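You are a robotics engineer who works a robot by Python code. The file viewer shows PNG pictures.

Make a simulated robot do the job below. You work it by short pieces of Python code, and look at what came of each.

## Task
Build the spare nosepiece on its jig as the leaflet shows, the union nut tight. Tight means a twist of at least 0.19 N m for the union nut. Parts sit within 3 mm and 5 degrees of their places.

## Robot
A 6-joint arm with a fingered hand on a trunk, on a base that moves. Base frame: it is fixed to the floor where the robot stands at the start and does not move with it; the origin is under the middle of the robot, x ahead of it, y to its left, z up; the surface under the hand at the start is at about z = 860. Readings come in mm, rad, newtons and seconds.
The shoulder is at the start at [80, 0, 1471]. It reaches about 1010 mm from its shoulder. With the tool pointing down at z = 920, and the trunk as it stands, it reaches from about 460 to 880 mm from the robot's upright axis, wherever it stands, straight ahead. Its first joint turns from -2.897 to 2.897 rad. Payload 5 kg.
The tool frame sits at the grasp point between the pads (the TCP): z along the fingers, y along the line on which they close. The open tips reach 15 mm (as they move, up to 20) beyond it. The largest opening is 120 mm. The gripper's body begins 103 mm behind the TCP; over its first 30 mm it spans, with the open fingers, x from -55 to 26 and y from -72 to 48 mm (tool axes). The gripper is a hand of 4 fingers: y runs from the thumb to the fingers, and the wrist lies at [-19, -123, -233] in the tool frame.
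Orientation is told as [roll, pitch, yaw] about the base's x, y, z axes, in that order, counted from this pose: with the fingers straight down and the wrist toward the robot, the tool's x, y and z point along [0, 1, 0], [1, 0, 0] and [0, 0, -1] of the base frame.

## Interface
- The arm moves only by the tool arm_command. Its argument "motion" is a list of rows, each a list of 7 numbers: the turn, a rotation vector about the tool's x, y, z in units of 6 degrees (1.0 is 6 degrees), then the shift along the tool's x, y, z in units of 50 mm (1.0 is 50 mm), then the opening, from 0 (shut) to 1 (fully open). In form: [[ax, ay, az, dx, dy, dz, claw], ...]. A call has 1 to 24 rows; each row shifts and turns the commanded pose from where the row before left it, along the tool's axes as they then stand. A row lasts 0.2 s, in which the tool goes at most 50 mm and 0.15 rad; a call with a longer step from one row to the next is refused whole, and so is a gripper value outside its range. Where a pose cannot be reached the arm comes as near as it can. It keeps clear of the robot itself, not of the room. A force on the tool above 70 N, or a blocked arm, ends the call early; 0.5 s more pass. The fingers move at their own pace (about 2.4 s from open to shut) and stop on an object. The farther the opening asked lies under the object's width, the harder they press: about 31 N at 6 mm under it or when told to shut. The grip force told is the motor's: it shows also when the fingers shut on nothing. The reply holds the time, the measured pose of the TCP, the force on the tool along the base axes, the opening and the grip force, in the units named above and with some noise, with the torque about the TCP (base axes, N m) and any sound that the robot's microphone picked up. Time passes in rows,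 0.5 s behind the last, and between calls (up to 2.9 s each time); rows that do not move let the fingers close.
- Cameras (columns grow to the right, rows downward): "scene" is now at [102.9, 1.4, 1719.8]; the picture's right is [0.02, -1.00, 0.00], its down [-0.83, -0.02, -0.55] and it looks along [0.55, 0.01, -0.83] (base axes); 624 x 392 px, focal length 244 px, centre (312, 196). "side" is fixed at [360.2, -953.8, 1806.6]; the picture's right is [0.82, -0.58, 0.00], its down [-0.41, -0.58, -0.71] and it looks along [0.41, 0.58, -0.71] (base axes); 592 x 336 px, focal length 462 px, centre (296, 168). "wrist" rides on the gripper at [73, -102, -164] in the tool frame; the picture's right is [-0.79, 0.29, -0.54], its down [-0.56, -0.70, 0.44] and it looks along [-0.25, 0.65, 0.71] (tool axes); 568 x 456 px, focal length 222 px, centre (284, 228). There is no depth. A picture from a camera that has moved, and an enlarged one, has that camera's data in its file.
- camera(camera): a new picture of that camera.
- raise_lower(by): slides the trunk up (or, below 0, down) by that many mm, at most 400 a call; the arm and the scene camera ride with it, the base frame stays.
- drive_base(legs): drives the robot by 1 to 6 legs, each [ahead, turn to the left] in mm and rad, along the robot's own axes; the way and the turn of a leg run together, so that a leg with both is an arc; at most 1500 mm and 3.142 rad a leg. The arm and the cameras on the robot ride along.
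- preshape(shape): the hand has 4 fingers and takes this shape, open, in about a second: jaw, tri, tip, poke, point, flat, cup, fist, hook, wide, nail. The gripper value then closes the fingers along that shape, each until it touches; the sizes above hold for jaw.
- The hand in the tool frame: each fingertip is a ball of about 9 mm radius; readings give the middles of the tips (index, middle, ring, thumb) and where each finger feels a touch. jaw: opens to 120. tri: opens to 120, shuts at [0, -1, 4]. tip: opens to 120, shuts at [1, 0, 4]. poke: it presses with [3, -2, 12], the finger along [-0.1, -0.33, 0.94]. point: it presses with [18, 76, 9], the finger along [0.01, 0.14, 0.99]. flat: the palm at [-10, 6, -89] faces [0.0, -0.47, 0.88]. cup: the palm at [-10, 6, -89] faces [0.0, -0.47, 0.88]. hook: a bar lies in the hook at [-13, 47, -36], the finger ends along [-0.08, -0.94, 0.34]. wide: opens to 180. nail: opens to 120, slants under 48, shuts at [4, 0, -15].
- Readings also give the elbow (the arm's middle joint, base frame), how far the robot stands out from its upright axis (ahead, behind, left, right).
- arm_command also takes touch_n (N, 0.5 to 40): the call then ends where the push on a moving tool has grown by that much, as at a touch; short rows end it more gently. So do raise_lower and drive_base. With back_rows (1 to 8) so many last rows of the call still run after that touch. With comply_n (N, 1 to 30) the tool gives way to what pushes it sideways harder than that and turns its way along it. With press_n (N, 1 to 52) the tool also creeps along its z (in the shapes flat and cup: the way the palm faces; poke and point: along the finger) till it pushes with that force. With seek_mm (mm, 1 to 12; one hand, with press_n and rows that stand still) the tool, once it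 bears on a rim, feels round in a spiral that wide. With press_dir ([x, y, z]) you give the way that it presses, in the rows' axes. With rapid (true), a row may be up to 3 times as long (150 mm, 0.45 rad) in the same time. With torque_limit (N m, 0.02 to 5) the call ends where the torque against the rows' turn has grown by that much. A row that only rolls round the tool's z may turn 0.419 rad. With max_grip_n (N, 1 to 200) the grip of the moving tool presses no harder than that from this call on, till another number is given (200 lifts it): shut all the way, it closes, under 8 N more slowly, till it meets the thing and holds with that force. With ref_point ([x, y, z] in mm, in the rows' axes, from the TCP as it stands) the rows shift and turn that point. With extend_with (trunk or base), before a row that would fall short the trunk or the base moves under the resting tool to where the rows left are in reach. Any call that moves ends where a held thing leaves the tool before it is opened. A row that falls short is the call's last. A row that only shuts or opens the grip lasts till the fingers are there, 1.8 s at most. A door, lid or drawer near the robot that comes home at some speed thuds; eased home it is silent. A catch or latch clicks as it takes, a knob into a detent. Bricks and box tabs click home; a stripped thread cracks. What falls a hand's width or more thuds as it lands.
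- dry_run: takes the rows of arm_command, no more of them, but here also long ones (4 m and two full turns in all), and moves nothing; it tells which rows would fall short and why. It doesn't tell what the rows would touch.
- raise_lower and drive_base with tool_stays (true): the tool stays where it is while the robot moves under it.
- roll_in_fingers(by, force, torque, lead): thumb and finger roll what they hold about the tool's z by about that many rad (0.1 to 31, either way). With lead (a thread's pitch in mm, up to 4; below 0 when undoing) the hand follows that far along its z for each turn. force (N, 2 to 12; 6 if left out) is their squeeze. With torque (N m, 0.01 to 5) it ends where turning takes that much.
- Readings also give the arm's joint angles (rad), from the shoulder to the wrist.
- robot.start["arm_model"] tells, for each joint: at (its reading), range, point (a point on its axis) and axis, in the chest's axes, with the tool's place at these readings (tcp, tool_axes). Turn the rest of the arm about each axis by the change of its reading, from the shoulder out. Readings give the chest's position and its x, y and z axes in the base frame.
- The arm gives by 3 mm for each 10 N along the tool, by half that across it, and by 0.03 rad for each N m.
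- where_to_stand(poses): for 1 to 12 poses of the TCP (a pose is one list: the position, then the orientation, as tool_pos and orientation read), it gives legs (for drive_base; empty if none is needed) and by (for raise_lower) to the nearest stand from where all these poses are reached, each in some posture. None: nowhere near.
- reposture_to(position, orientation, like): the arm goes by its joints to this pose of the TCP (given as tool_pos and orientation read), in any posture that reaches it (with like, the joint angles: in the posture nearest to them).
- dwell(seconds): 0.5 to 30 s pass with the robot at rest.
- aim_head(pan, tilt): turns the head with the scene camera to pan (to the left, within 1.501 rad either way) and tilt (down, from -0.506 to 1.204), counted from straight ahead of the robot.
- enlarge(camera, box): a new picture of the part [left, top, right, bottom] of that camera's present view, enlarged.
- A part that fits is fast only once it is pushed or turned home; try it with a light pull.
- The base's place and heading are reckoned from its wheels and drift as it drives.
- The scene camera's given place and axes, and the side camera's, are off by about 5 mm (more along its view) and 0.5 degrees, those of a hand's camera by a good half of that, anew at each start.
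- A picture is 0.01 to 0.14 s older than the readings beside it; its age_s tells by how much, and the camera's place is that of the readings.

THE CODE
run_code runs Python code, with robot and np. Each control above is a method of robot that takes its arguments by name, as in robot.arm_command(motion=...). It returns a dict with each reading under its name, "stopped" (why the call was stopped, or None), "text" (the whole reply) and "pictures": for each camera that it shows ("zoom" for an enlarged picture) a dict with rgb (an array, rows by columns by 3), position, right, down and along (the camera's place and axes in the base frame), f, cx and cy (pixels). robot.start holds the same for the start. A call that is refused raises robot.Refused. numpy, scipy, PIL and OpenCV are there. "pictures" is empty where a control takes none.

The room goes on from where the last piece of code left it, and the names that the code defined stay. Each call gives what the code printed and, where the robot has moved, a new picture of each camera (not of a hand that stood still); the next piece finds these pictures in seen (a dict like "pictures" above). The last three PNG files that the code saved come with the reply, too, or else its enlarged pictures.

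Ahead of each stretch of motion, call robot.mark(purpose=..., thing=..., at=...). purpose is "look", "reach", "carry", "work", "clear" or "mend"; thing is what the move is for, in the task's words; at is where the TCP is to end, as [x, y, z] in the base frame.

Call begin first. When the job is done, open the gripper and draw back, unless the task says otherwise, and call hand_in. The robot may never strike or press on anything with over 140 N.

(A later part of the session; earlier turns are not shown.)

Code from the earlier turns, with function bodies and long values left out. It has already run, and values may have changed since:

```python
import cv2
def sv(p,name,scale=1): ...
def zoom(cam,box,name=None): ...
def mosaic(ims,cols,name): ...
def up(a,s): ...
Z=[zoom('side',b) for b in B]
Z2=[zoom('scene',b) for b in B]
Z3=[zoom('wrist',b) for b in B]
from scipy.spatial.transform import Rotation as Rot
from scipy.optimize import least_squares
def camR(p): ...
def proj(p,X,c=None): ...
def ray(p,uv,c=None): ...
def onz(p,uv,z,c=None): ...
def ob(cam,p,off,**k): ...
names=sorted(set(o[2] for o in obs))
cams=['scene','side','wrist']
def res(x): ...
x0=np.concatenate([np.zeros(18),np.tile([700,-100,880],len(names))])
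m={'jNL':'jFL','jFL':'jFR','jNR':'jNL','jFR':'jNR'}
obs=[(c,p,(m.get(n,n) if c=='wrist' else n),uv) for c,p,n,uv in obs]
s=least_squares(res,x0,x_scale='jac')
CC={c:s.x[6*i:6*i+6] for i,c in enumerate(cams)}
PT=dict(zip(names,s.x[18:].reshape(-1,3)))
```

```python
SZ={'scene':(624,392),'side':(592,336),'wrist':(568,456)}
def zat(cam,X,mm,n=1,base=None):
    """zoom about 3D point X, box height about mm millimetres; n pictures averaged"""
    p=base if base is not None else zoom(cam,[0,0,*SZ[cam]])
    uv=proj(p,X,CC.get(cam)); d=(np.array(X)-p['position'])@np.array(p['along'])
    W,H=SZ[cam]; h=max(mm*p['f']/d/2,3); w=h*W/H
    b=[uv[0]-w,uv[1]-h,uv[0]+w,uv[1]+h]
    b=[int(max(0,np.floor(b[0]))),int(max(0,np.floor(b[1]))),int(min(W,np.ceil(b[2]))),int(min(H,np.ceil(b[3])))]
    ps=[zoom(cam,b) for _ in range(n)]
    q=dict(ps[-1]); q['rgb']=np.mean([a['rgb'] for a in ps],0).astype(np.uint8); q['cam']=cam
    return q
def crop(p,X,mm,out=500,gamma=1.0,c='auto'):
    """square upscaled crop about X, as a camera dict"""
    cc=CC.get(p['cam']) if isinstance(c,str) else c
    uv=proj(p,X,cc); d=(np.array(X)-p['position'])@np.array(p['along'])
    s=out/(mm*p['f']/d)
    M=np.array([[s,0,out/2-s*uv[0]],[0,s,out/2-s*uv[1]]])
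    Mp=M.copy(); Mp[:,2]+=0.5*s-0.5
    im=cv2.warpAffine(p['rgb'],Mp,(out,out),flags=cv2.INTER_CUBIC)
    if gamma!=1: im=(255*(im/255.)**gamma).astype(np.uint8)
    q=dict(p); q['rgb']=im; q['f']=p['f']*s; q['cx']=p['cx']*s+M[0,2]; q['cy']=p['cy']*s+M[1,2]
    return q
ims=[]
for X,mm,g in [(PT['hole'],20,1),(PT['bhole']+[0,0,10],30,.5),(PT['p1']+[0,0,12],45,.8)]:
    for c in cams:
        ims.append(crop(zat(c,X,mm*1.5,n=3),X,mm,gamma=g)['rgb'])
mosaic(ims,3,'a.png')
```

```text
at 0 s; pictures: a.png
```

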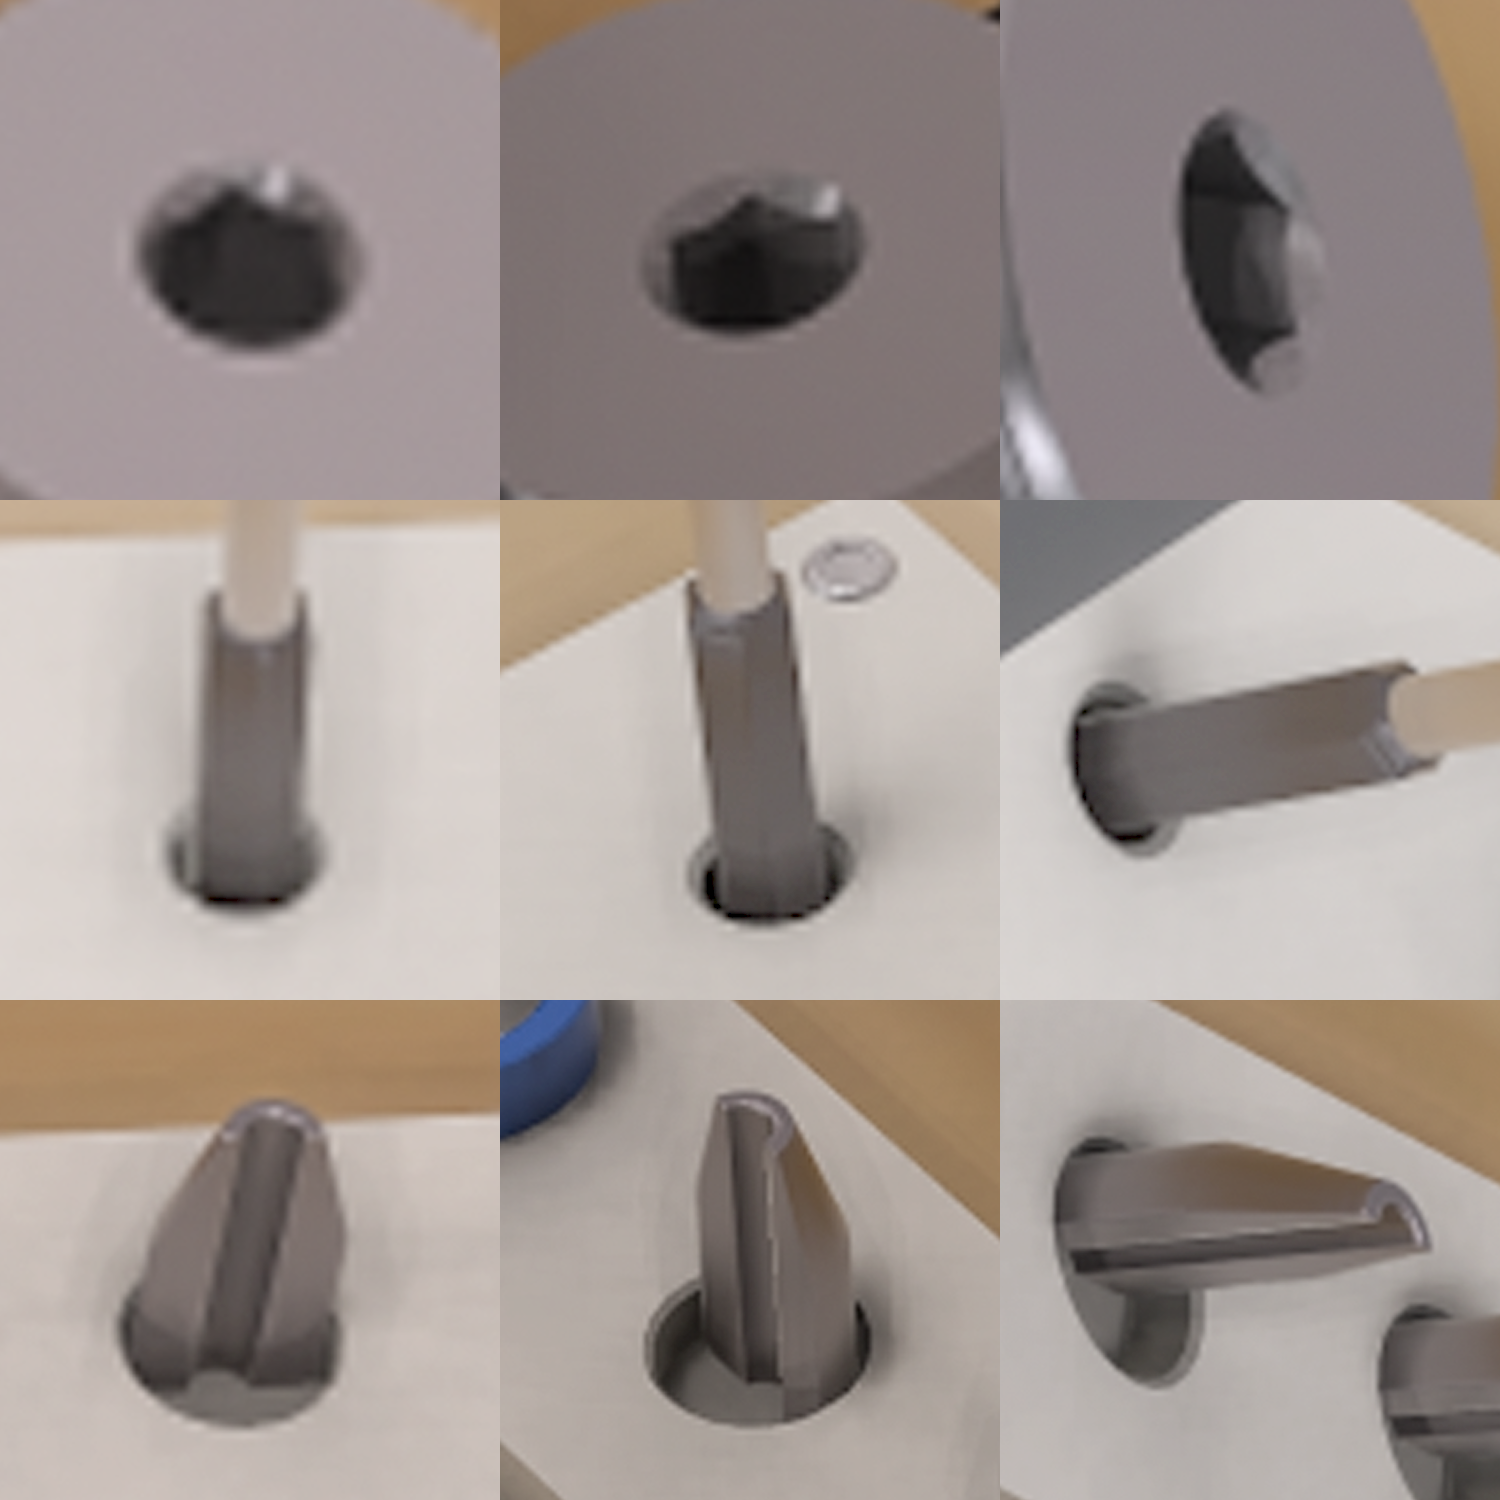

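```python
from scipy.ndimage import map_coordinates,gaussian_filter
def circ(C,r,n=72,a0=0,a1=360,ax=None):
    a=np.radians(np.linspace(a0,a1,n,endpoint=False)); P=np.stack([r*np.cos(a),r*np.sin(a),0*a],1)
    if ax is not None: P=P@ax.T
    return np.asarray(C)+P
def draw(p,P,col=(0,255,0),c='auto',rad=1):
    cc=CC.get(p['cam']) if isinstance(c,str) else c
    im=np.ascontiguousarray(p['rgb'])
    for u in np.atleast_2d(proj(p,P,cc)): cv2.circle(im,(int(round((u[0]-.5)*16)),int(round((u[1]-.5)*16))),rad*16,col,-1,cv2.LINE_AA,4)
    p['rgb']=im; return p
def edges(p,uv,nr,w,sig=1.5):
    im=gaussian_filter(p['rgb'].astype(float),(sig,sig,0))
    t=np.arange(-w,w+.01,.25)
    S=uv[:,None,:]+t[None,:,None]*nr[:,None,:]-.5
    V=np.stack([map_coordinates(im[...,k],[S[...,1],S[...,0]],order=1,mode='nearest') for k in range(3)],-1)
    G=np.linalg.norm(np.gradient(V,axis=1),axis=2)*4
    G2=G*np.exp(-0.5*(t/(w*0.9))**2)
    i=G2.argmax(1); g=G[np.arange(len(i)),i]
    return uv+t[i][:,None]*nr,g
def fitcirc(ps,C,r,wmm=(1.2,.7,.5),fixz=False,fixr=False,gmin=1.0,arcs=None):
    x=np.array([*C,r],float); x0=x.copy()
    for w in wmm:
        D=[]
        for k,p in enumerate(ps):
            cc=p.get('cc',CC.get(p['cam'])); a=(0,360) if arcs is None else arcs[k]
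            uv=proj(p,circ(x[:3],x[3],90,*a),cc); uv2=proj(p,circ(x[:3],x[3],90,a[0]+.1,a[1]+.1),cc)
            t=uv2-uv; nr=np.stack([t[:,1],-t[:,0]],1); nr/=np.linalg.norm(nr,axis=1)[:,None]
            sc=p['f']/((x[:3]-p['position'])@np.array(p['along']))
            e,g=edges(p,uv,nr,w*sc,sig=max(.7,.12*sc)); ok=g*sc/10>gmin
            D.append((p,cc,a,e,nr,ok,sc))
        def f(y):
            r=[(((proj(p,circ(y[:3],y[3],90,*a),cc)-e)*nr).sum(1)/sc)[ok] for p,cc,a,e,nr,ok,sc in D]
            r.append(np.array([(y[2]-x0[2])*(30 if fixz else .01),(y[3]-x0[3])*(30 if fixr else .01)]))
            return np.concatenate(r)
        s=least_squares(f,x,loss='cauchy',f_scale=.12); x=s.x
    return x,np.median(abs(s.fun)),len(s.fun)
V0={}
ims=[]
for n,X,r,mm in [('post',PT['hole'],14.5,50),('nut',PT['nut'],20,60),('sleeve',PT['sleeve'],11,80),('brown',PT['brown'],8,40),('blue',PT['blue'],12,40)]:
    V0[n]=[zat(c,X,mm,n=2) for c in cams]
    x,m,k=fitcirc(V0[n],X,r); print(n,x,m,k); PT[n+'_c']=x
    for p in V0[n]:
        ims.append(draw(crop(p,X-[0,0,8],mm,400),circ(x[:3],x[3],36))['rgb'])
mosaic(ims[:9],3,'a.png');mosaic(ims[9:],3,'b.png')
```

```text
post [ 646.92 -146.01  909.44   14.94] 0.037930529872415575 267
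nut [ 614.9  -267.64  875.98   20.91] 0.03231132060559658 258
sleeve [782.55 167.39 901.29  10.2 ] 0.03719792665113239 270
brown [802.86 -88.86 886.22   8.97] 0.045796195664151045 253
blue [ 807.78 -130.16  880.35   13.37] 0.04170095314033204 272
at 0 s; pictures: a.png, b.png
```

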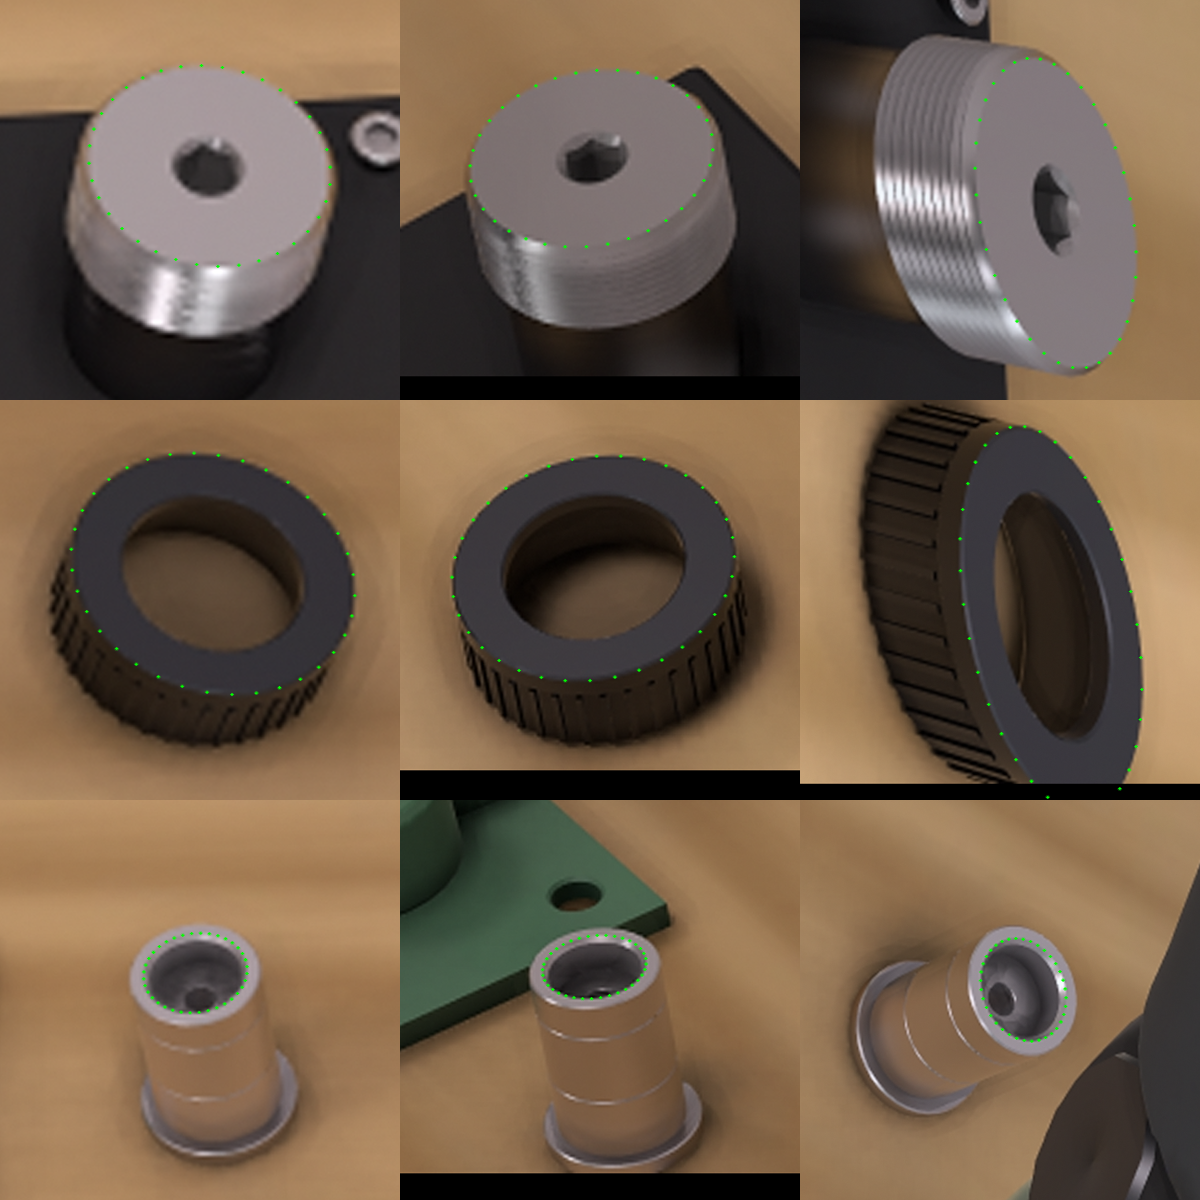

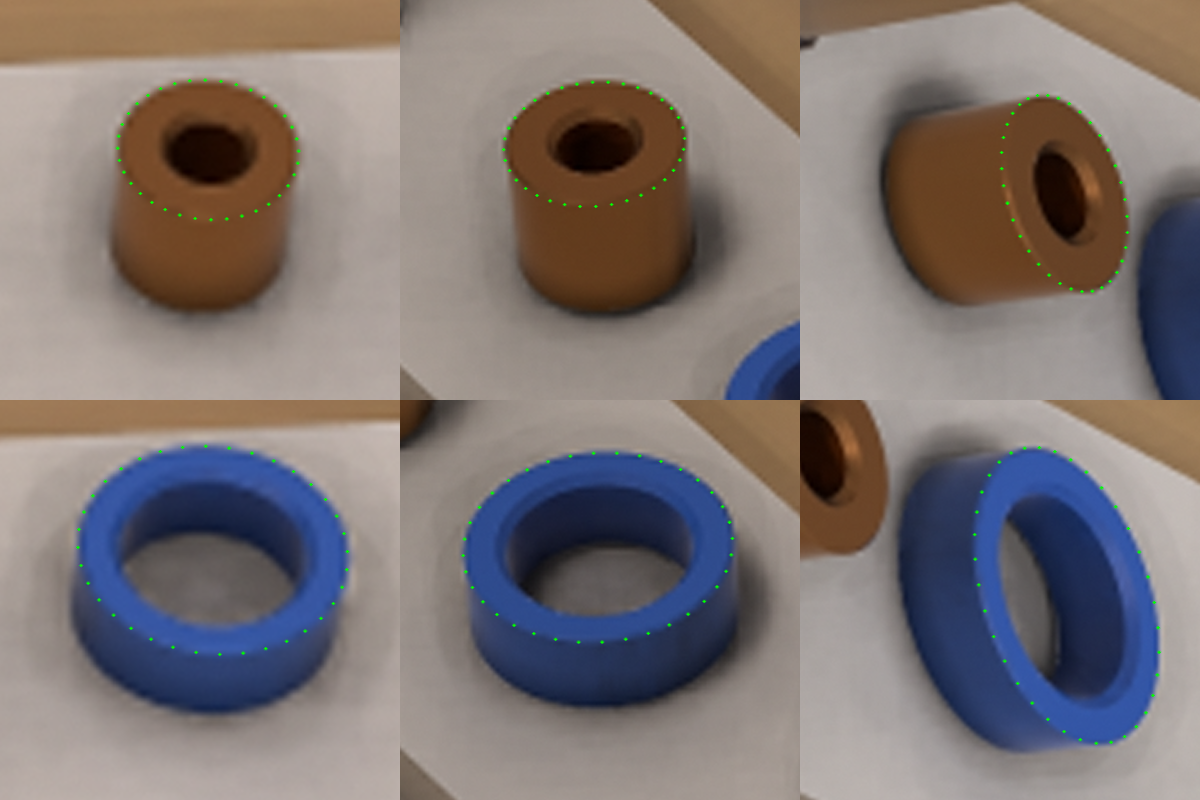

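```python
for n,C,r in [('sleeve',[782.55,167.39,901.3],12.6),('sleeve',[782.55,167.39,863.3],15),('nut',[614.9,-267.64,876],13.7),('blue',[807.78,-130.16,879.5],9.3),('brown',[802.86,-88.86,885.3],3.8),('post',[646.92,-146.01,909.44],4.5)]:
    print(n,fitcirc(V0[n],C,r,wmm=(.8,.5)))
V0['j1']=[zat(c,PT['p1']+[0,0,12],70,n=2) for c in cams]
V0['j2']=[zat(c,PT['p2']+[0,0,12],70,n=2) for c in cams]
V0['bit']=[zat(c,PT['bhole']+[0,0,33],90,n=2) for c in cams]
ims=[]
for n,k in [('j1','p1'),('j2','p2')]:
    x,m,_=fitcirc(V0[n],[*PT[k][:2],870.7],10,wmm=(1,.6)); print(n,x,m); PT[n+'_c']=x
    for p in V0[n]:
        q=crop(p,PT[k]+[0,0,12],50,500,.8)
        draw(q,circ(x[:3],x[3],36))
        for z,r in [(865,8.8),(885,8.8),(902,4.2)]: draw(q,circ([*x[:2],z],r,19,-85.5,104.5),(255,0,0))
        ims.append(q['rgb'])
mosaic(ims,3,'a.png')
T0=np.array(robot.start['tool_pos'])
ims=[crop(zat(c,T0+[0,0,60],260),T0+[0,0,60],260,600,.8)['rgb'] for c in ['scene','side']]
mosaic(ims,2,'b.png')
```

```text
sleeve (array([782.53, 167.42, 900.89,  12.85]), np.float64(0.03782020327719354), 272)
sleeve (array([782.77, 167.34, 863.35,  15.58]), np.float64(0.0799120353407739), 213)
nut (array([ 614.81, -267.56,  876.06,   13.43]), np.float64(0.06898610368521299), 272)
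blue (array([ 807.76, -130.18,  879.68,    9.23]), np.float64(0.03708462990092415), 272)
brown (array([802.8 , -88.84, 885.62,   3.88]), np.float64(0.06494151646890342), 272)
post (array([ 646.88, -145.96,  909.44,    4.41]), np.float64(0.05739450480550374), 271)
j1 [ 809.97 -178.41  870.78   10.25] 0.0683552236088124
j2 [ 813.54 -223.15  870.79   10.22] 0.09607596891512482
at 0 s; pictures: a.png, b.png
```

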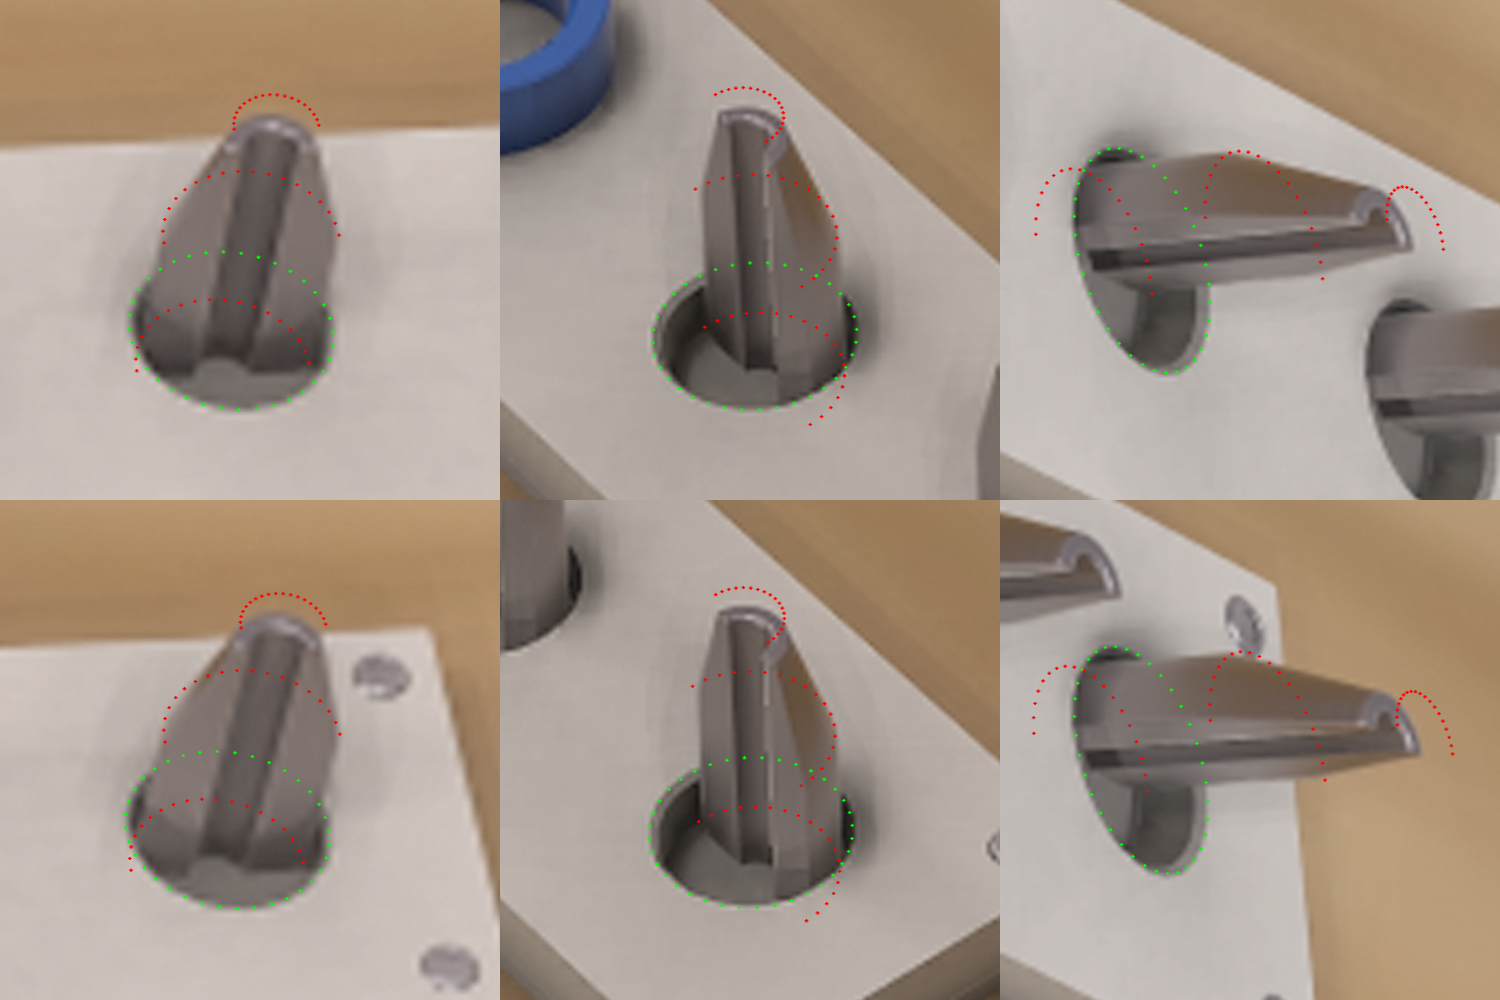

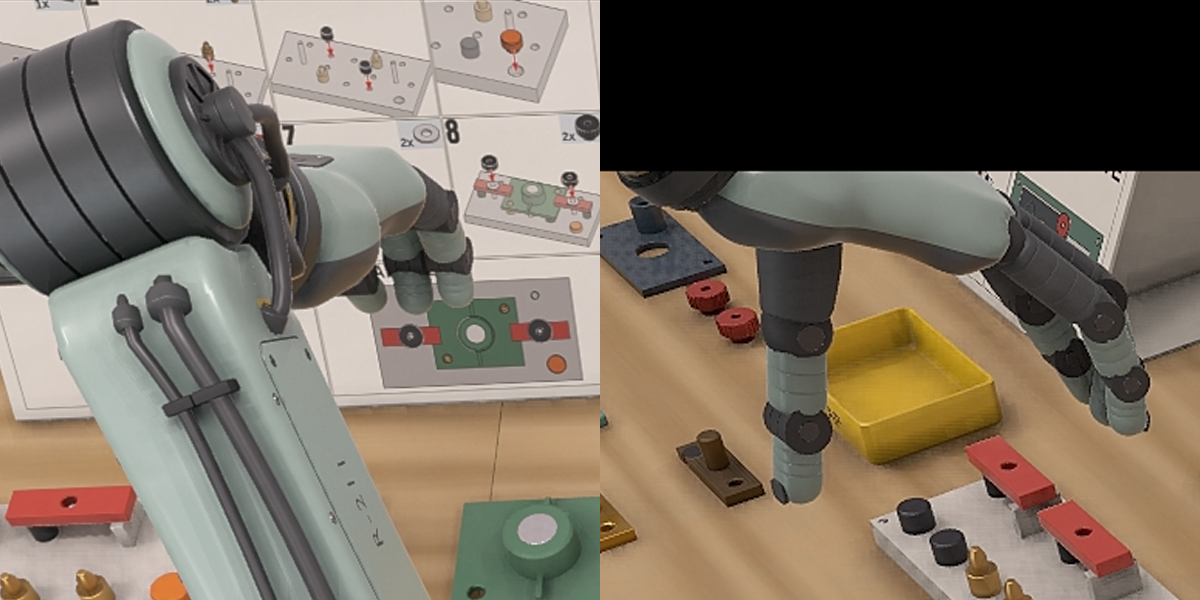

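```python
y0=np.radians(4.5)
poses=[[799,-44,925,0,0,y0],[647,-146,1030,0,0,y0],[647,-146,915,0,0,y0],[803,-89,884,0,0,y0],[782,167,895,0,0,y0],[615,-268,873,0,0,y0],
 [811,-178,887,0,0,y0+np.pi/2],[811,-178,950,0,0,y0+np.pi/2],[814,-223,887,0,0,y0-np.pi/2],[814,-223,950,0,0,y0-np.pi/2],[647,-146,915,0,0,-1.0],[647,-146,915,0,0,1.0]]
print(robot.where_to_stand(poses=poses)['text'])
print(robot.where_to_stand(poses=poses[:6]+poses[10:])['text'])
print(robot.where_to_stand(poses=poses[6:10]+poses[1:2])['text'])
pc=zoom('scene',[0,0,624,392]); ps=zoom('side',[0,0,592,336])
for uv in [(150,245),(312,237),(480,227)]: print(onz(pc,uv,860.3,CC['scene']))
z=zoom('side',[0,150,330,336],'a.png')
z=zoom('scene',[150,210,520,392],'b.png')
```

```text
legs: [[0.0, -0.588], [270.4, 0.0], [0.0, 1.112]]
by: 0.0
legs: [[75.0, 0.0]]
by: -100.0
legs: [[0.0, -0.785], [318.2, 0.0], [0.0, 0.785]]
by: 0.0
[446.98 597.74 860.3 ]
[489.81  -3.48 860.3 ]
[ 543.92 -661.45  860.3 ]
at 0 s; pictures: scene, wrist, side, a.png, b.png
```

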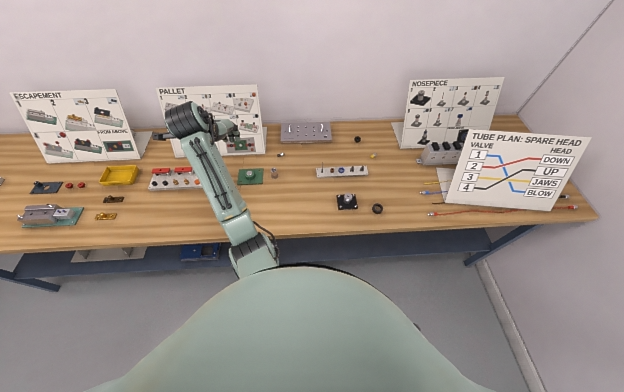

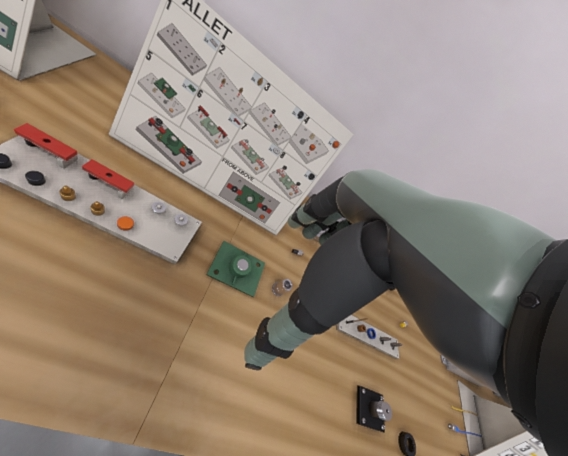

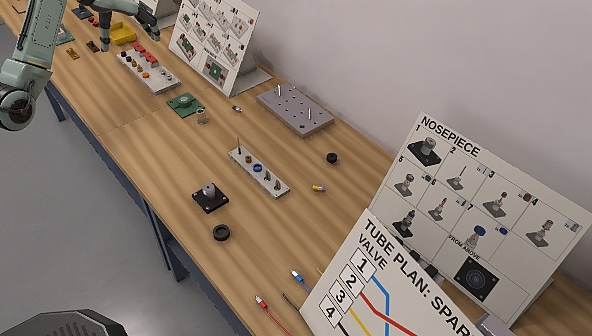

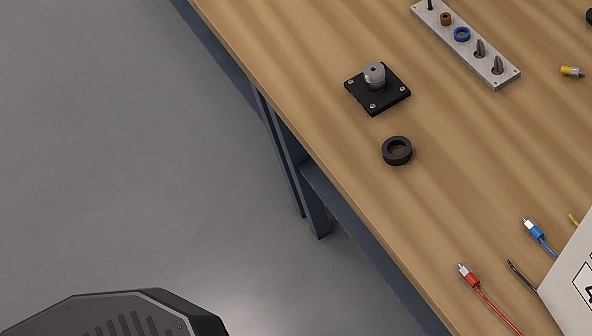

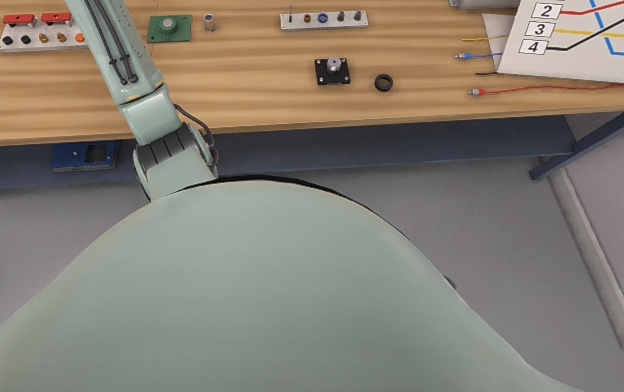

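```python
AM=robot.start['arm_model']; R0=np.array([[0,1,0],[1,0,0],[0,0,-1.]])
def Rof(o): return Rot.from_euler('xyz',o).as_matrix()@R0
def eul(R): return Rot.from_matrix(R@R0.T).as_euler('xyz')
def fk(q):
    R=np.eye(3); t=np.zeros(3); pts=[]
    for i in range(7):
        a=np.array(AM['axis'][i]); p=np.array(AM['point'][i]); pts.append(R@p+t)
        if np.linalg.norm(a)<.5: continue
        Ri=Rot.from_rotvec(a/np.linalg.norm(a)*(q[i]-AM['at'][i])).as_matrix()
        t=t+R@(p-Ri@p); R=R@Ri
    return R@np.array(AM['tcp'])+t,R@np.array(AM['tool_axes']).T,pts
idx=[0,1,3,4,5,6]
def ik(P,R,base,q0):
    Rb=Rot.from_euler('z',base[2]).as_matrix(); o=np.array([base[0],base[1],base[3]])
    Pl=Rb.T@(np.array(P)-o); Rl=Rb.T@R
    def f(x):
        q=np.zeros(7); q[idx]=x; p,r,_=fk(q)
        return np.r_[p-Pl,300*Rot.from_matrix(r@Rl.T).as_rotvec()]
    lo=[AM['range'][i][0] for i in idx]; hi=[AM['range'][i][1] for i in idx]
    s=least_squares(f,np.clip(np.array(q0)[idx],np.array(lo)+1e-3,np.array(hi)-1e-3),bounds=(lo,hi))
    q=np.zeros(7); q[idx]=s.x
    return q,np.linalg.norm(s.fun),Rb@fk(q)[2][3]+o
qs=np.array(robot.start['joint angles'])
for base in [(0,0,0,1471),(150,-60,0,1400),(180,-100,0,1471),(170,-150,0,1420),(140,-20,-.2,1350)]:
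    print(base)
    for p in poses:
        q,e,el=ik(p[:3],Rof(p[3:]),base,qs); print('  ',p[:3],round(np.degrees(p[5])),q[idx],round(e,1),el.round())
for uv in [(115,312),(125,330),(70,311),(36,318)]:
    print([onz(ps,uv,z).round() for z in (200,300,400)])
```

```text
(0, 0, 0, 1471)
   [799, -44, 925] 4 [ 0.12  0.6   1.09  0.14 -1.06 -0.23] 0.0 [ 339.  -32. 1156.]
   [647, -146, 1030] 4 [ 0.37  0.35  1.82  0.27 -1.58 -0.37] 0.0 [ 245.  -65. 1103.]
   [647, -146, 915] 4 [ 0.37  0.26  1.6   0.28 -1.28 -0.45] 0.0 [ 213.  -52. 1088.]
   [803, -89, 884] 4 [ 0.19  0.64  0.89  0.21 -0.91 -0.35] 0.0 [ 350.  -53. 1169.]
   [782, 167, 895] 4 [-0.23  0.58  1.03 -0.11 -0.98  0.19] 0.0 [ 329.   59. 1152.]
   [615, -268, 873] 4 [ 0.62  0.33  1.38  0.43 -1.22 -0.75] 0.0 [ 216.  -98. 1098.]
   [811, -178, 887] 94 [ 0.37  1.06  0.21  0.57 -1.36 -2.14] 104.8 [ 428. -135. 1304.]
   [811, -178, 950] 94 [ 0.37  1.13  0.21  0.57 -1.46 -2.1 ] 86.8 [ 438. -140. 1332.]
   [814, -223, 887] -86 [ 0.15  1.01  0.21 -0.7  -1.09  1.62] 35.2 [ 441.  -55. 1286.]
   [814, -223, 950] -86 [ 0.15  1.09  0.21 -0.68 -1.19  1.57] 14.0 [ 454.  -55. 1316.]
   [647, -146, 915] -57 [ 0.11  0.28  1.57 -0.49 -1.43  0.86] 0.0 [ 229.  -16. 1091.]
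   [647, -146, 915] 57 [ 0.47  0.52  1.19  0.64 -1.62 -1.4 ] 0.0 [ 291. -106. 1138.]
(150, -60, 0, 1400)
   [799, -44, 925] 4 [ 0.03  0.25  1.87  0.06 -1.47 -0.09] 0.0 [ 367.  -64. 1015.]
   [647, -146, 1030] 4 [ 0.37  0.14  2.41  0.28 -1.94 -0.26] 0.0 [ 319.  -95. 1003.]
   [647, -146, 915] 4 [ 0.37 -0.06  2.22  0.26 -1.56 -0.37] 0.0 [243. -65. 991.]
   [803, -89, 884] 4 [ 0.13  0.23  1.77  0.13 -1.36 -0.19] 0.0 [ 359.  -77. 1012.]
   [782, 167, 895] 4 [-0.43  0.28  1.73 -0.21 -1.39  0.32] 0.0 [ 366.    3. 1020.]
   [615, -268, 873] 4 [ 0.73 -0.02  2.04  0.45 -1.55 -0.71] 0.0 [254. -82. 992.]
   [811, -178, 887] 94 [ 0.37  0.78  0.85  0.61 -1.89 -1.9 ] 0.0 [ 522. -174. 1138.]
   [811, -178, 950] 94 [ 0.37  0.8   0.99  0.65 -2.01 -1.8 ] 6.7 [ 527. -176. 1144.]
   [814, -223, 887] -86 [ 0.08  0.48  1.4  -0.65 -1.72  1.27] 0.0 [ 450.  -77. 1056.]
   [814, -223, 950] -86 [ 0.08  0.52  1.52 -0.67 -1.85  1.17] 0.0 [ 465.  -78. 1066.]
   [647, -146, 915] -57 [-0.02 -0.02  2.18 -0.55 -1.75  0.81] 0.0 [260. -59. 992.]
   [647, -146, 915] 57 [ 0.5   0.17  1.94  0.7  -1.96 -1.17] 0.0 [ 324. -111. 1005.]
(180, -100, 0, 1471)
   [799, -44, 925] 4 [-0.06  0.12  1.82  0.01 -1.29 -0.01] 0.0 [ 348.  -94. 1072.]
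   [647, -146, 1030] 4 [ 0.27 -0.1   2.41  0.21 -1.69 -0.26] 0.0 [ 260. -100. 1062.]
   [647, -146, 915] 4 [ 0.27 -0.23  2.16  0.22 -1.32 -0.34] 0.0 [ 206.  -85. 1066.]
   [803, -89, 884] 4 [ 0.04  0.11  1.71  0.08 -1.18 -0.13] 0.0 [ 343. -104. 1071.]
   [782, 167, 895] 4 [-0.54  0.22  1.6  -0.29 -1.24  0.47] 0.0 [ 370.  -35. 1083.]
   [615, -268, 873] 4 [ 0.7  -0.18  1.99  0.45 -1.34 -0.78] 0.0 [ 234.  -79. 1064.]
   [811, -178, 887] 94 [ 0.33  0.64  0.9   0.6  -1.79 -1.92] 0.0 [ 520. -189. 1168.]
   [811, -178, 950] 94 [ 0.33  0.63  1.1   0.64 -1.95 -1.8 ] 0.0 [ 517. -188. 1165.]
   [814, -223, 887] -86 [ 0.    0.37  1.36 -0.65 -1.65  1.41] 0.0 [ 443. -101. 1106.]
   [814, -223, 950] -86 [ 0.    0.39  1.51 -0.66 -1.78  1.3 ] 0.0 [ 451. -101. 1110.]
   [647, -146, 915] -57 [-0.15 -0.15  2.09 -0.58 -1.63  1.03] 0.0 [ 237. -104. 1063.]
   [647, -146, 915] 57 [ 0.44  0.01  1.93  0.66 -1.78 -1.25] 0.0 [ 297. -118. 1064.]
(170, -150, 0, 1420)
   [799, -44, 925] 4 [-0.18  0.2   1.87 -0.06 -1.43  0.09] 0.0 [ 366. -129. 1029.]
   [647, -146, 1030] 4 [ 0.09  0.01  2.49  0.11 -1.86 -0.1 ] 0.0 [ 293. -154. 1013.]
   [647, -146, 915] 4 [ 0.09 -0.19  2.28  0.1  -1.45 -0.15] 0.0 [ 213. -147. 1013.]
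   [803, -89, 884] 4 [-0.07  0.16  1.8   0.   -1.31 -0.  ] 0.0 [ 354. -142. 1025.]
   [782, 167, 895] 4 [-0.61  0.33  1.59 -0.32 -1.36  0.51] 0.0 [ 389.  -53. 1048.]
   [615, -268, 873] 4 [ 0.54 -0.2   2.16  0.36 -1.42 -0.58] 0.0 [ 212. -127. 1014.]
   [811, -178, 887] 94 [ 0.25  0.62  1.1   0.64 -1.88 -1.75] 0.0 [ 509. -215. 1110.]
   [811, -178, 950] 94 [ 0.25  0.64  1.24  0.68 -2.01 -1.64] 1.8 [ 515. -217. 1116.]
   [814, -223, 887] -86 [-0.09  0.42  1.43 -0.67 -1.8   1.41] 0.0 [ 449. -132. 1063.]
   [814, -223, 950] -86 [-0.09  0.46  1.56 -0.7  -1.93  1.3 ] 0.0 [ 463. -131. 1072.]
   [647, -146, 915] -57 [-0.3  -0.06  2.15 -0.64 -1.83  1.04] 0.0 [ 265. -146. 1011.]
   [647, -146, 915] 57 [ 0.31  0.03  2.06  0.64 -1.83 -1.05] 0.0 [ 297. -165. 1014.]
(140, -20, -0.2, 1350)
   [799, -44, 925] 4 [-0.12  0.33  1.9   0.1  -1.6  -0.12] 0.0 [388. -50. 978.]
   [647, -146, 1030] 4 [ 0.23  0.25  2.4   0.34 -2.01 -0.26] 16.6 [345. -94. 966.]
   [647, -146, 915] 4 [ 0.22  0.06  2.26  0.3  -1.73 -0.37] 0.0 [275. -61. 946.]
   [803, -89, 884] 4 [-0.03  0.31  1.81  0.15 -1.49 -0.22] 0.0 [376. -64. 974.]
   [782, 167, 895] 4 [-0.57  0.33  1.81 -0.18 -1.52  0.25] 0.0 [375.  26. 978.]
   [615, -268, 873] 4 [ 0.56  0.09  2.07  0.47 -1.68 -0.67] 0.0 [274. -88. 948.]
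   [811, -178, 887] 94 [ 0.2   0.86  0.85  0.62 -1.96 -1.88] 0.0 [ 525. -166. 1113.]
   [811, -178, 950] 94 [ 0.2   0.95  0.81  0.64 -2.01 -1.83] 22.2 [ 545. -173. 1145.]
   [814, -223, 887] -86 [-0.08  0.54  1.44 -0.65 -1.78  1.17] 0.0 [ 460.  -64. 1021.]
   [814, -223, 950] -86 [-0.08  0.6   1.53 -0.67 -1.9   1.08] 0.0 [ 478.  -66. 1036.]
   [647, -146, 915] -57 [-0.15  0.08  2.24 -0.54 -1.86  0.68] 0.0 [288. -39. 947.]
   [647, -146, 915] 57 [ 0.33  0.25  1.96  0.75 -2.01 -1.12] 16.1 [ 338. -106.  965.]
[array([291., 126., 200.]), array([295.,  59., 300.]), array([300.,  -8., 400.])]
[array([296.,  36., 200.]), array([300., -25., 300.]), array([304., -87., 400.])]
[array([154., 228., 200.]), array([167., 154., 300.]), array([180.,  81., 400.])]
[array([ 43., 272., 200.]), array([ 63., 196., 300.]), array([ 82., 120., 400.])]
at 0 s; pictures: none, as the robot has not moved
```

```python
for p in poses:
    q,e,el=ik(p[:3],Rof(p[3:]),(188,-98,-.35,1471),qs); print('  ',p[:3],round(np.degrees(p[5])),q[idx],round(e,1),el.round())
# landmarks, from the start pose
V0['jigs']=[zat(c,[647,-146,880],110,n=2) for c in cams]
V0['trayL']=[zat(c,[798,-35,871],80,n=2) for c in cams]
V0['trayR']=[zat(c,[815,-235,871],80,n=2) for c in cams]
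robot.mark(purpose='reach',thing='bit',at=[900,-45,1134])
r=robot.drive_base(legs=[[60,-0.7],[155,0.35]]); print(r['text'])
r=robot.preshape(shape='tip'); print(r['text'])
```

```text
[799, -44, 925] 4 [-0.48  0.12  1.82 -0.03 -1.29  0.05] 0.0 [ 350. -115. 1072.]
   [647, -146, 1030] 4 [-0.16 -0.12  2.43  0.16 -1.68 -0.2 ] 0.0 [ 254. -124. 1062.]
   [647, -146, 915] 4 [-0.16 -0.25  2.18  0.16 -1.3  -0.26] 0.0 [ 199. -114. 1067.]
   [803, -89, 884] 4 [-0.37  0.1   1.72  0.04 -1.18 -0.06] 0.0 [ 343. -124. 1070.]
   [782, 167, 895] 4 [-0.93  0.25  1.56 -0.31 -1.24  0.52] 0.0 [ 378.  -49. 1086.]
   [615, -268, 873] 4 [ 0.29 -0.22  2.03  0.42 -1.31 -0.72] 0.0 [ 221.  -95. 1065.]
   [811, -178, 887] 94 [-0.06  0.6   0.97  0.61 -1.79 -1.87] 0.0 [ 514. -201. 1158.]
   [811, -178, 950] 94 [-0.06  0.6   1.16  0.65 -1.94 -1.75] 0.0 [ 513. -201. 1157.]
   [814, -223, 887] -86 [-0.4   0.36  1.37 -0.65 -1.68  1.45] 0.0 [ 444. -117. 1104.]
   [814, -223, 950] -86 [-0.4   0.38  1.52 -0.67 -1.82  1.34] 0.0 [ 452. -117. 1108.]
   [647, -146, 915] -57 [-0.59 -0.15  2.08 -0.61 -1.67  1.09] 0.0 [ 242. -130. 1063.]
   [647, -146, 915] 57 [ 0.03 -0.02  1.96  0.64 -1.75 -1.2 ] 0.0 [ 290. -136. 1063.]
t: 4.4
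tool_pos: [898.4, -50.9, 1134.6]
orientation: [-0.002, 0.0, -0.355]
contact_force: [-0.7, 1.0, 1.4]
moment: [-0.03, -0.02, -0.03]
finger_gap: 119.7
grasp_force: 0.1
shape: jaw
fingertips: [[7.9, 68.2, 3.7], [-14.1, 69.1, 5.1], [-35.6, 68.2, 0.5], [0.1, -68.8, 2.8]]
joint angles: [-0.546, 0.59, 0.0, 1.768, -0.325, -1.775, 0.386]
elbow: [517.4, -76.1, 1157.5]
trunk travel left (down, up): [-750.0, 90.0]
robot x, y, heading: [188.0, -101.7, -0.357]
stands out: [743.0, 296.0, 384.0, 338.0]
chest position: [185.8, -98.8, 1470.8]
chest axes: [[0.9377, -0.3475, 0.0005], [0.3475, 0.9377, 0.0001], [-0.0005, 0.0001, 1.0]]
head pan, tilt: [0.017, 0.983]
t: 5.3
tool_pos: [899.5, -49.2, 1134.0]
orientation: [-0.002, 0.0, -0.357]
contact_force: [0.6, -0.2, -0.4]
moment: [0.01, 0.03, 0.01]
finger_gap: 113.0
grasp_force: 0.1
shape: tip
fingertips: [[0.6, 68.5, 3.5], [-10.8, -4.2, -50.2], [-33.1, -7.7, -61.7], [-0.2, -70.4, 1.5]]
joint angles: [-0.548, 0.59, 0.0, 1.768, -0.325, -1.775, 0.386]
elbow: [517.4, -76.1, 1157.5]
trunk travel left (down, up): [-750.0, 90.0]
robot x, y, heading: [187.9, -101.7, -0.357]
stands out: [732.0, 296.0, 384.0, 338.0]
chest position: [186.1, -98.0, 1471.0]
chest axes: [[0.9377, -0.3475, -0.0002], [0.3475, 0.9377, -0.0002], [0.0002, 0.0001, 1.0]]
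head pan, tilt: [0.017, 0.983]
at 5 s; pictures: scene, wrist, side, 189_zoom.png, 190_zoom.png, 191_zoom.png
```

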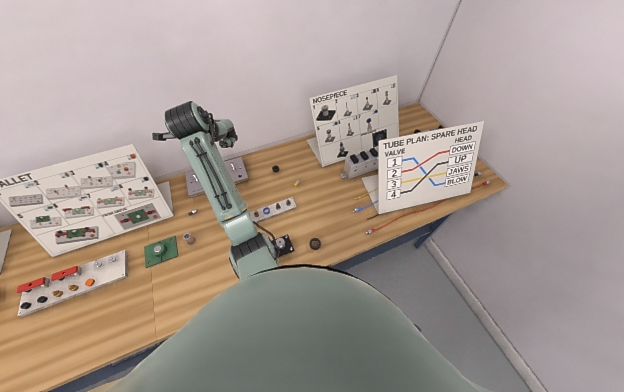

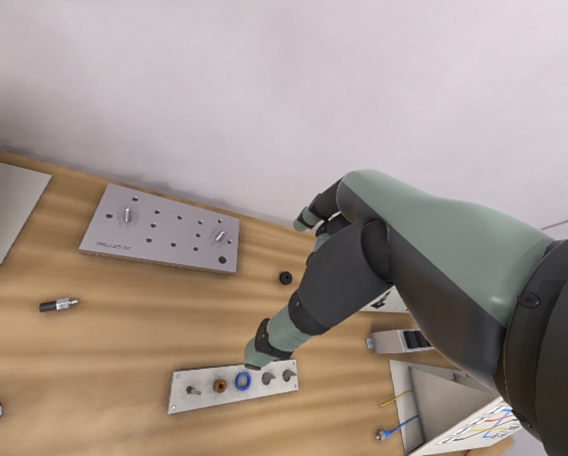

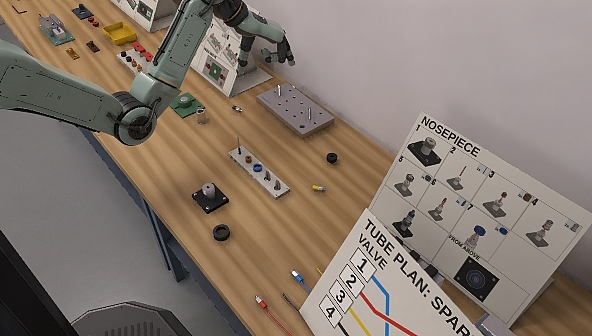

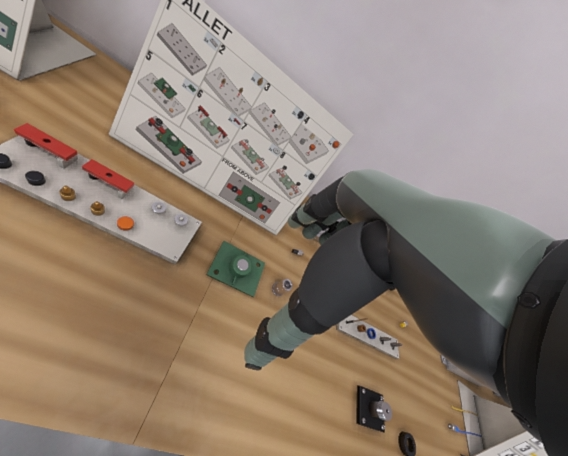

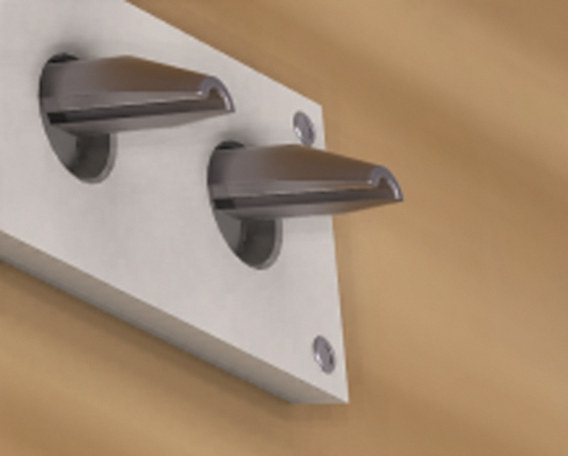

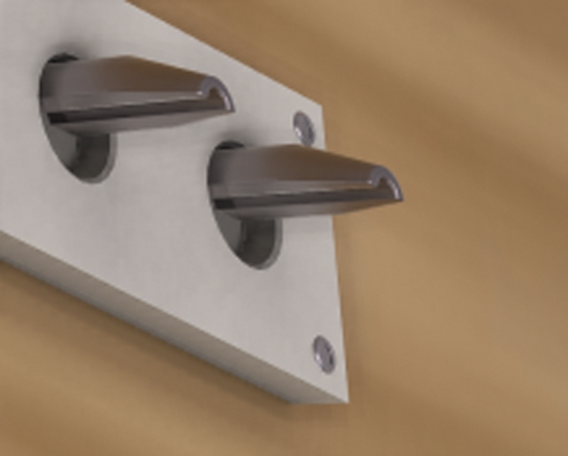

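```python
LM={}
ims=[]
for n,v,r0 in [('jFL','jigs',3.4),('jFR','jigs',3.4),('jNL','jigs',3.4),('jNR','jigs',3.4),('tFL','trayL',2.6),('tNL','trayL',2.6),('tFR','trayR',2.6),('tNR','trayR',2.6),('bhole','trayL',4.6)]:
    ps_=V0[v]
    if n=='jFL': ps_=[ps_[0],ps_[2]]
    if n=='tFL': ps_=ps_[:2]
    x,m,k=fitcirc(ps_,PT[n],r0,wmm=(.7,.5,.4)); print(n,x,round(m,3),k,x[:3]-PT[n]); LM[n]=x
    for p in V0[v]: ims.append(draw(crop(p,x[:3],14,200),circ(x[:3],x[3],18))['rgb'])
mosaic(ims,9,'a.png')
for i in range(5):
    r=robot.camera(camera='wrist'); p=r['pictures']['wrist']; print(p['position'],p['along'],r.get('tool_pos'),r.get('orientation'))
print(r.keys())
```

```text
jFL [ 670.46 -113.15  873.96    3.81] 0.032 182 [-0.05 -0.13  0.12]
jFR [ 675.38 -174.9   873.94    3.84] 0.045 272 [-0.03 -0.16  0.01]
jNL [ 618.66 -117.2   873.83    3.82] 0.038 272 [ 0.02 -0.32 -0.11]
jNR [ 623.51 -178.94  873.88    3.83] 0.048 272 [ 0.01 -0.27  0.04]
tFL [816.89 -23.75 870.54   2.93] 0.042 182 [ 0.2  -0.15 -0.43]
tNL [779.01 -26.72 870.61   2.95] 0.039 272 [ 0.15 -0.26 -0.34]
tFR [ 833.95 -240.68  870.68    2.87] 0.063 272 [-0.02 -0.28 -0.26]
tNR [ 796.07 -243.55  870.71    2.93] 0.046 272 [ 0.11 -0.12 -0.24]
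bhole [799.41 -44.16 870.72   4.96] 0.037 227 [ 0.32 -0.06  0.05]
[ 830.6   53.3 1299.1] [ 0.53 -0.46 -0.71] None None
[ 830.6   53.3 1299.1] [ 0.53 -0.46 -0.71] None None
[ 830.6   53.3 1299.1] [ 0.53 -0.46 -0.71] None None
[ 830.6   53.3 1299.1] [ 0.53 -0.46 -0.71] None None
[ 830.6   53.3 1299.1] [ 0.53 -0.46 -0.71] None None
dict_keys(['stopped', 'text', 'taken', 'pictures'])
at 8 s; pictures: a.png
```

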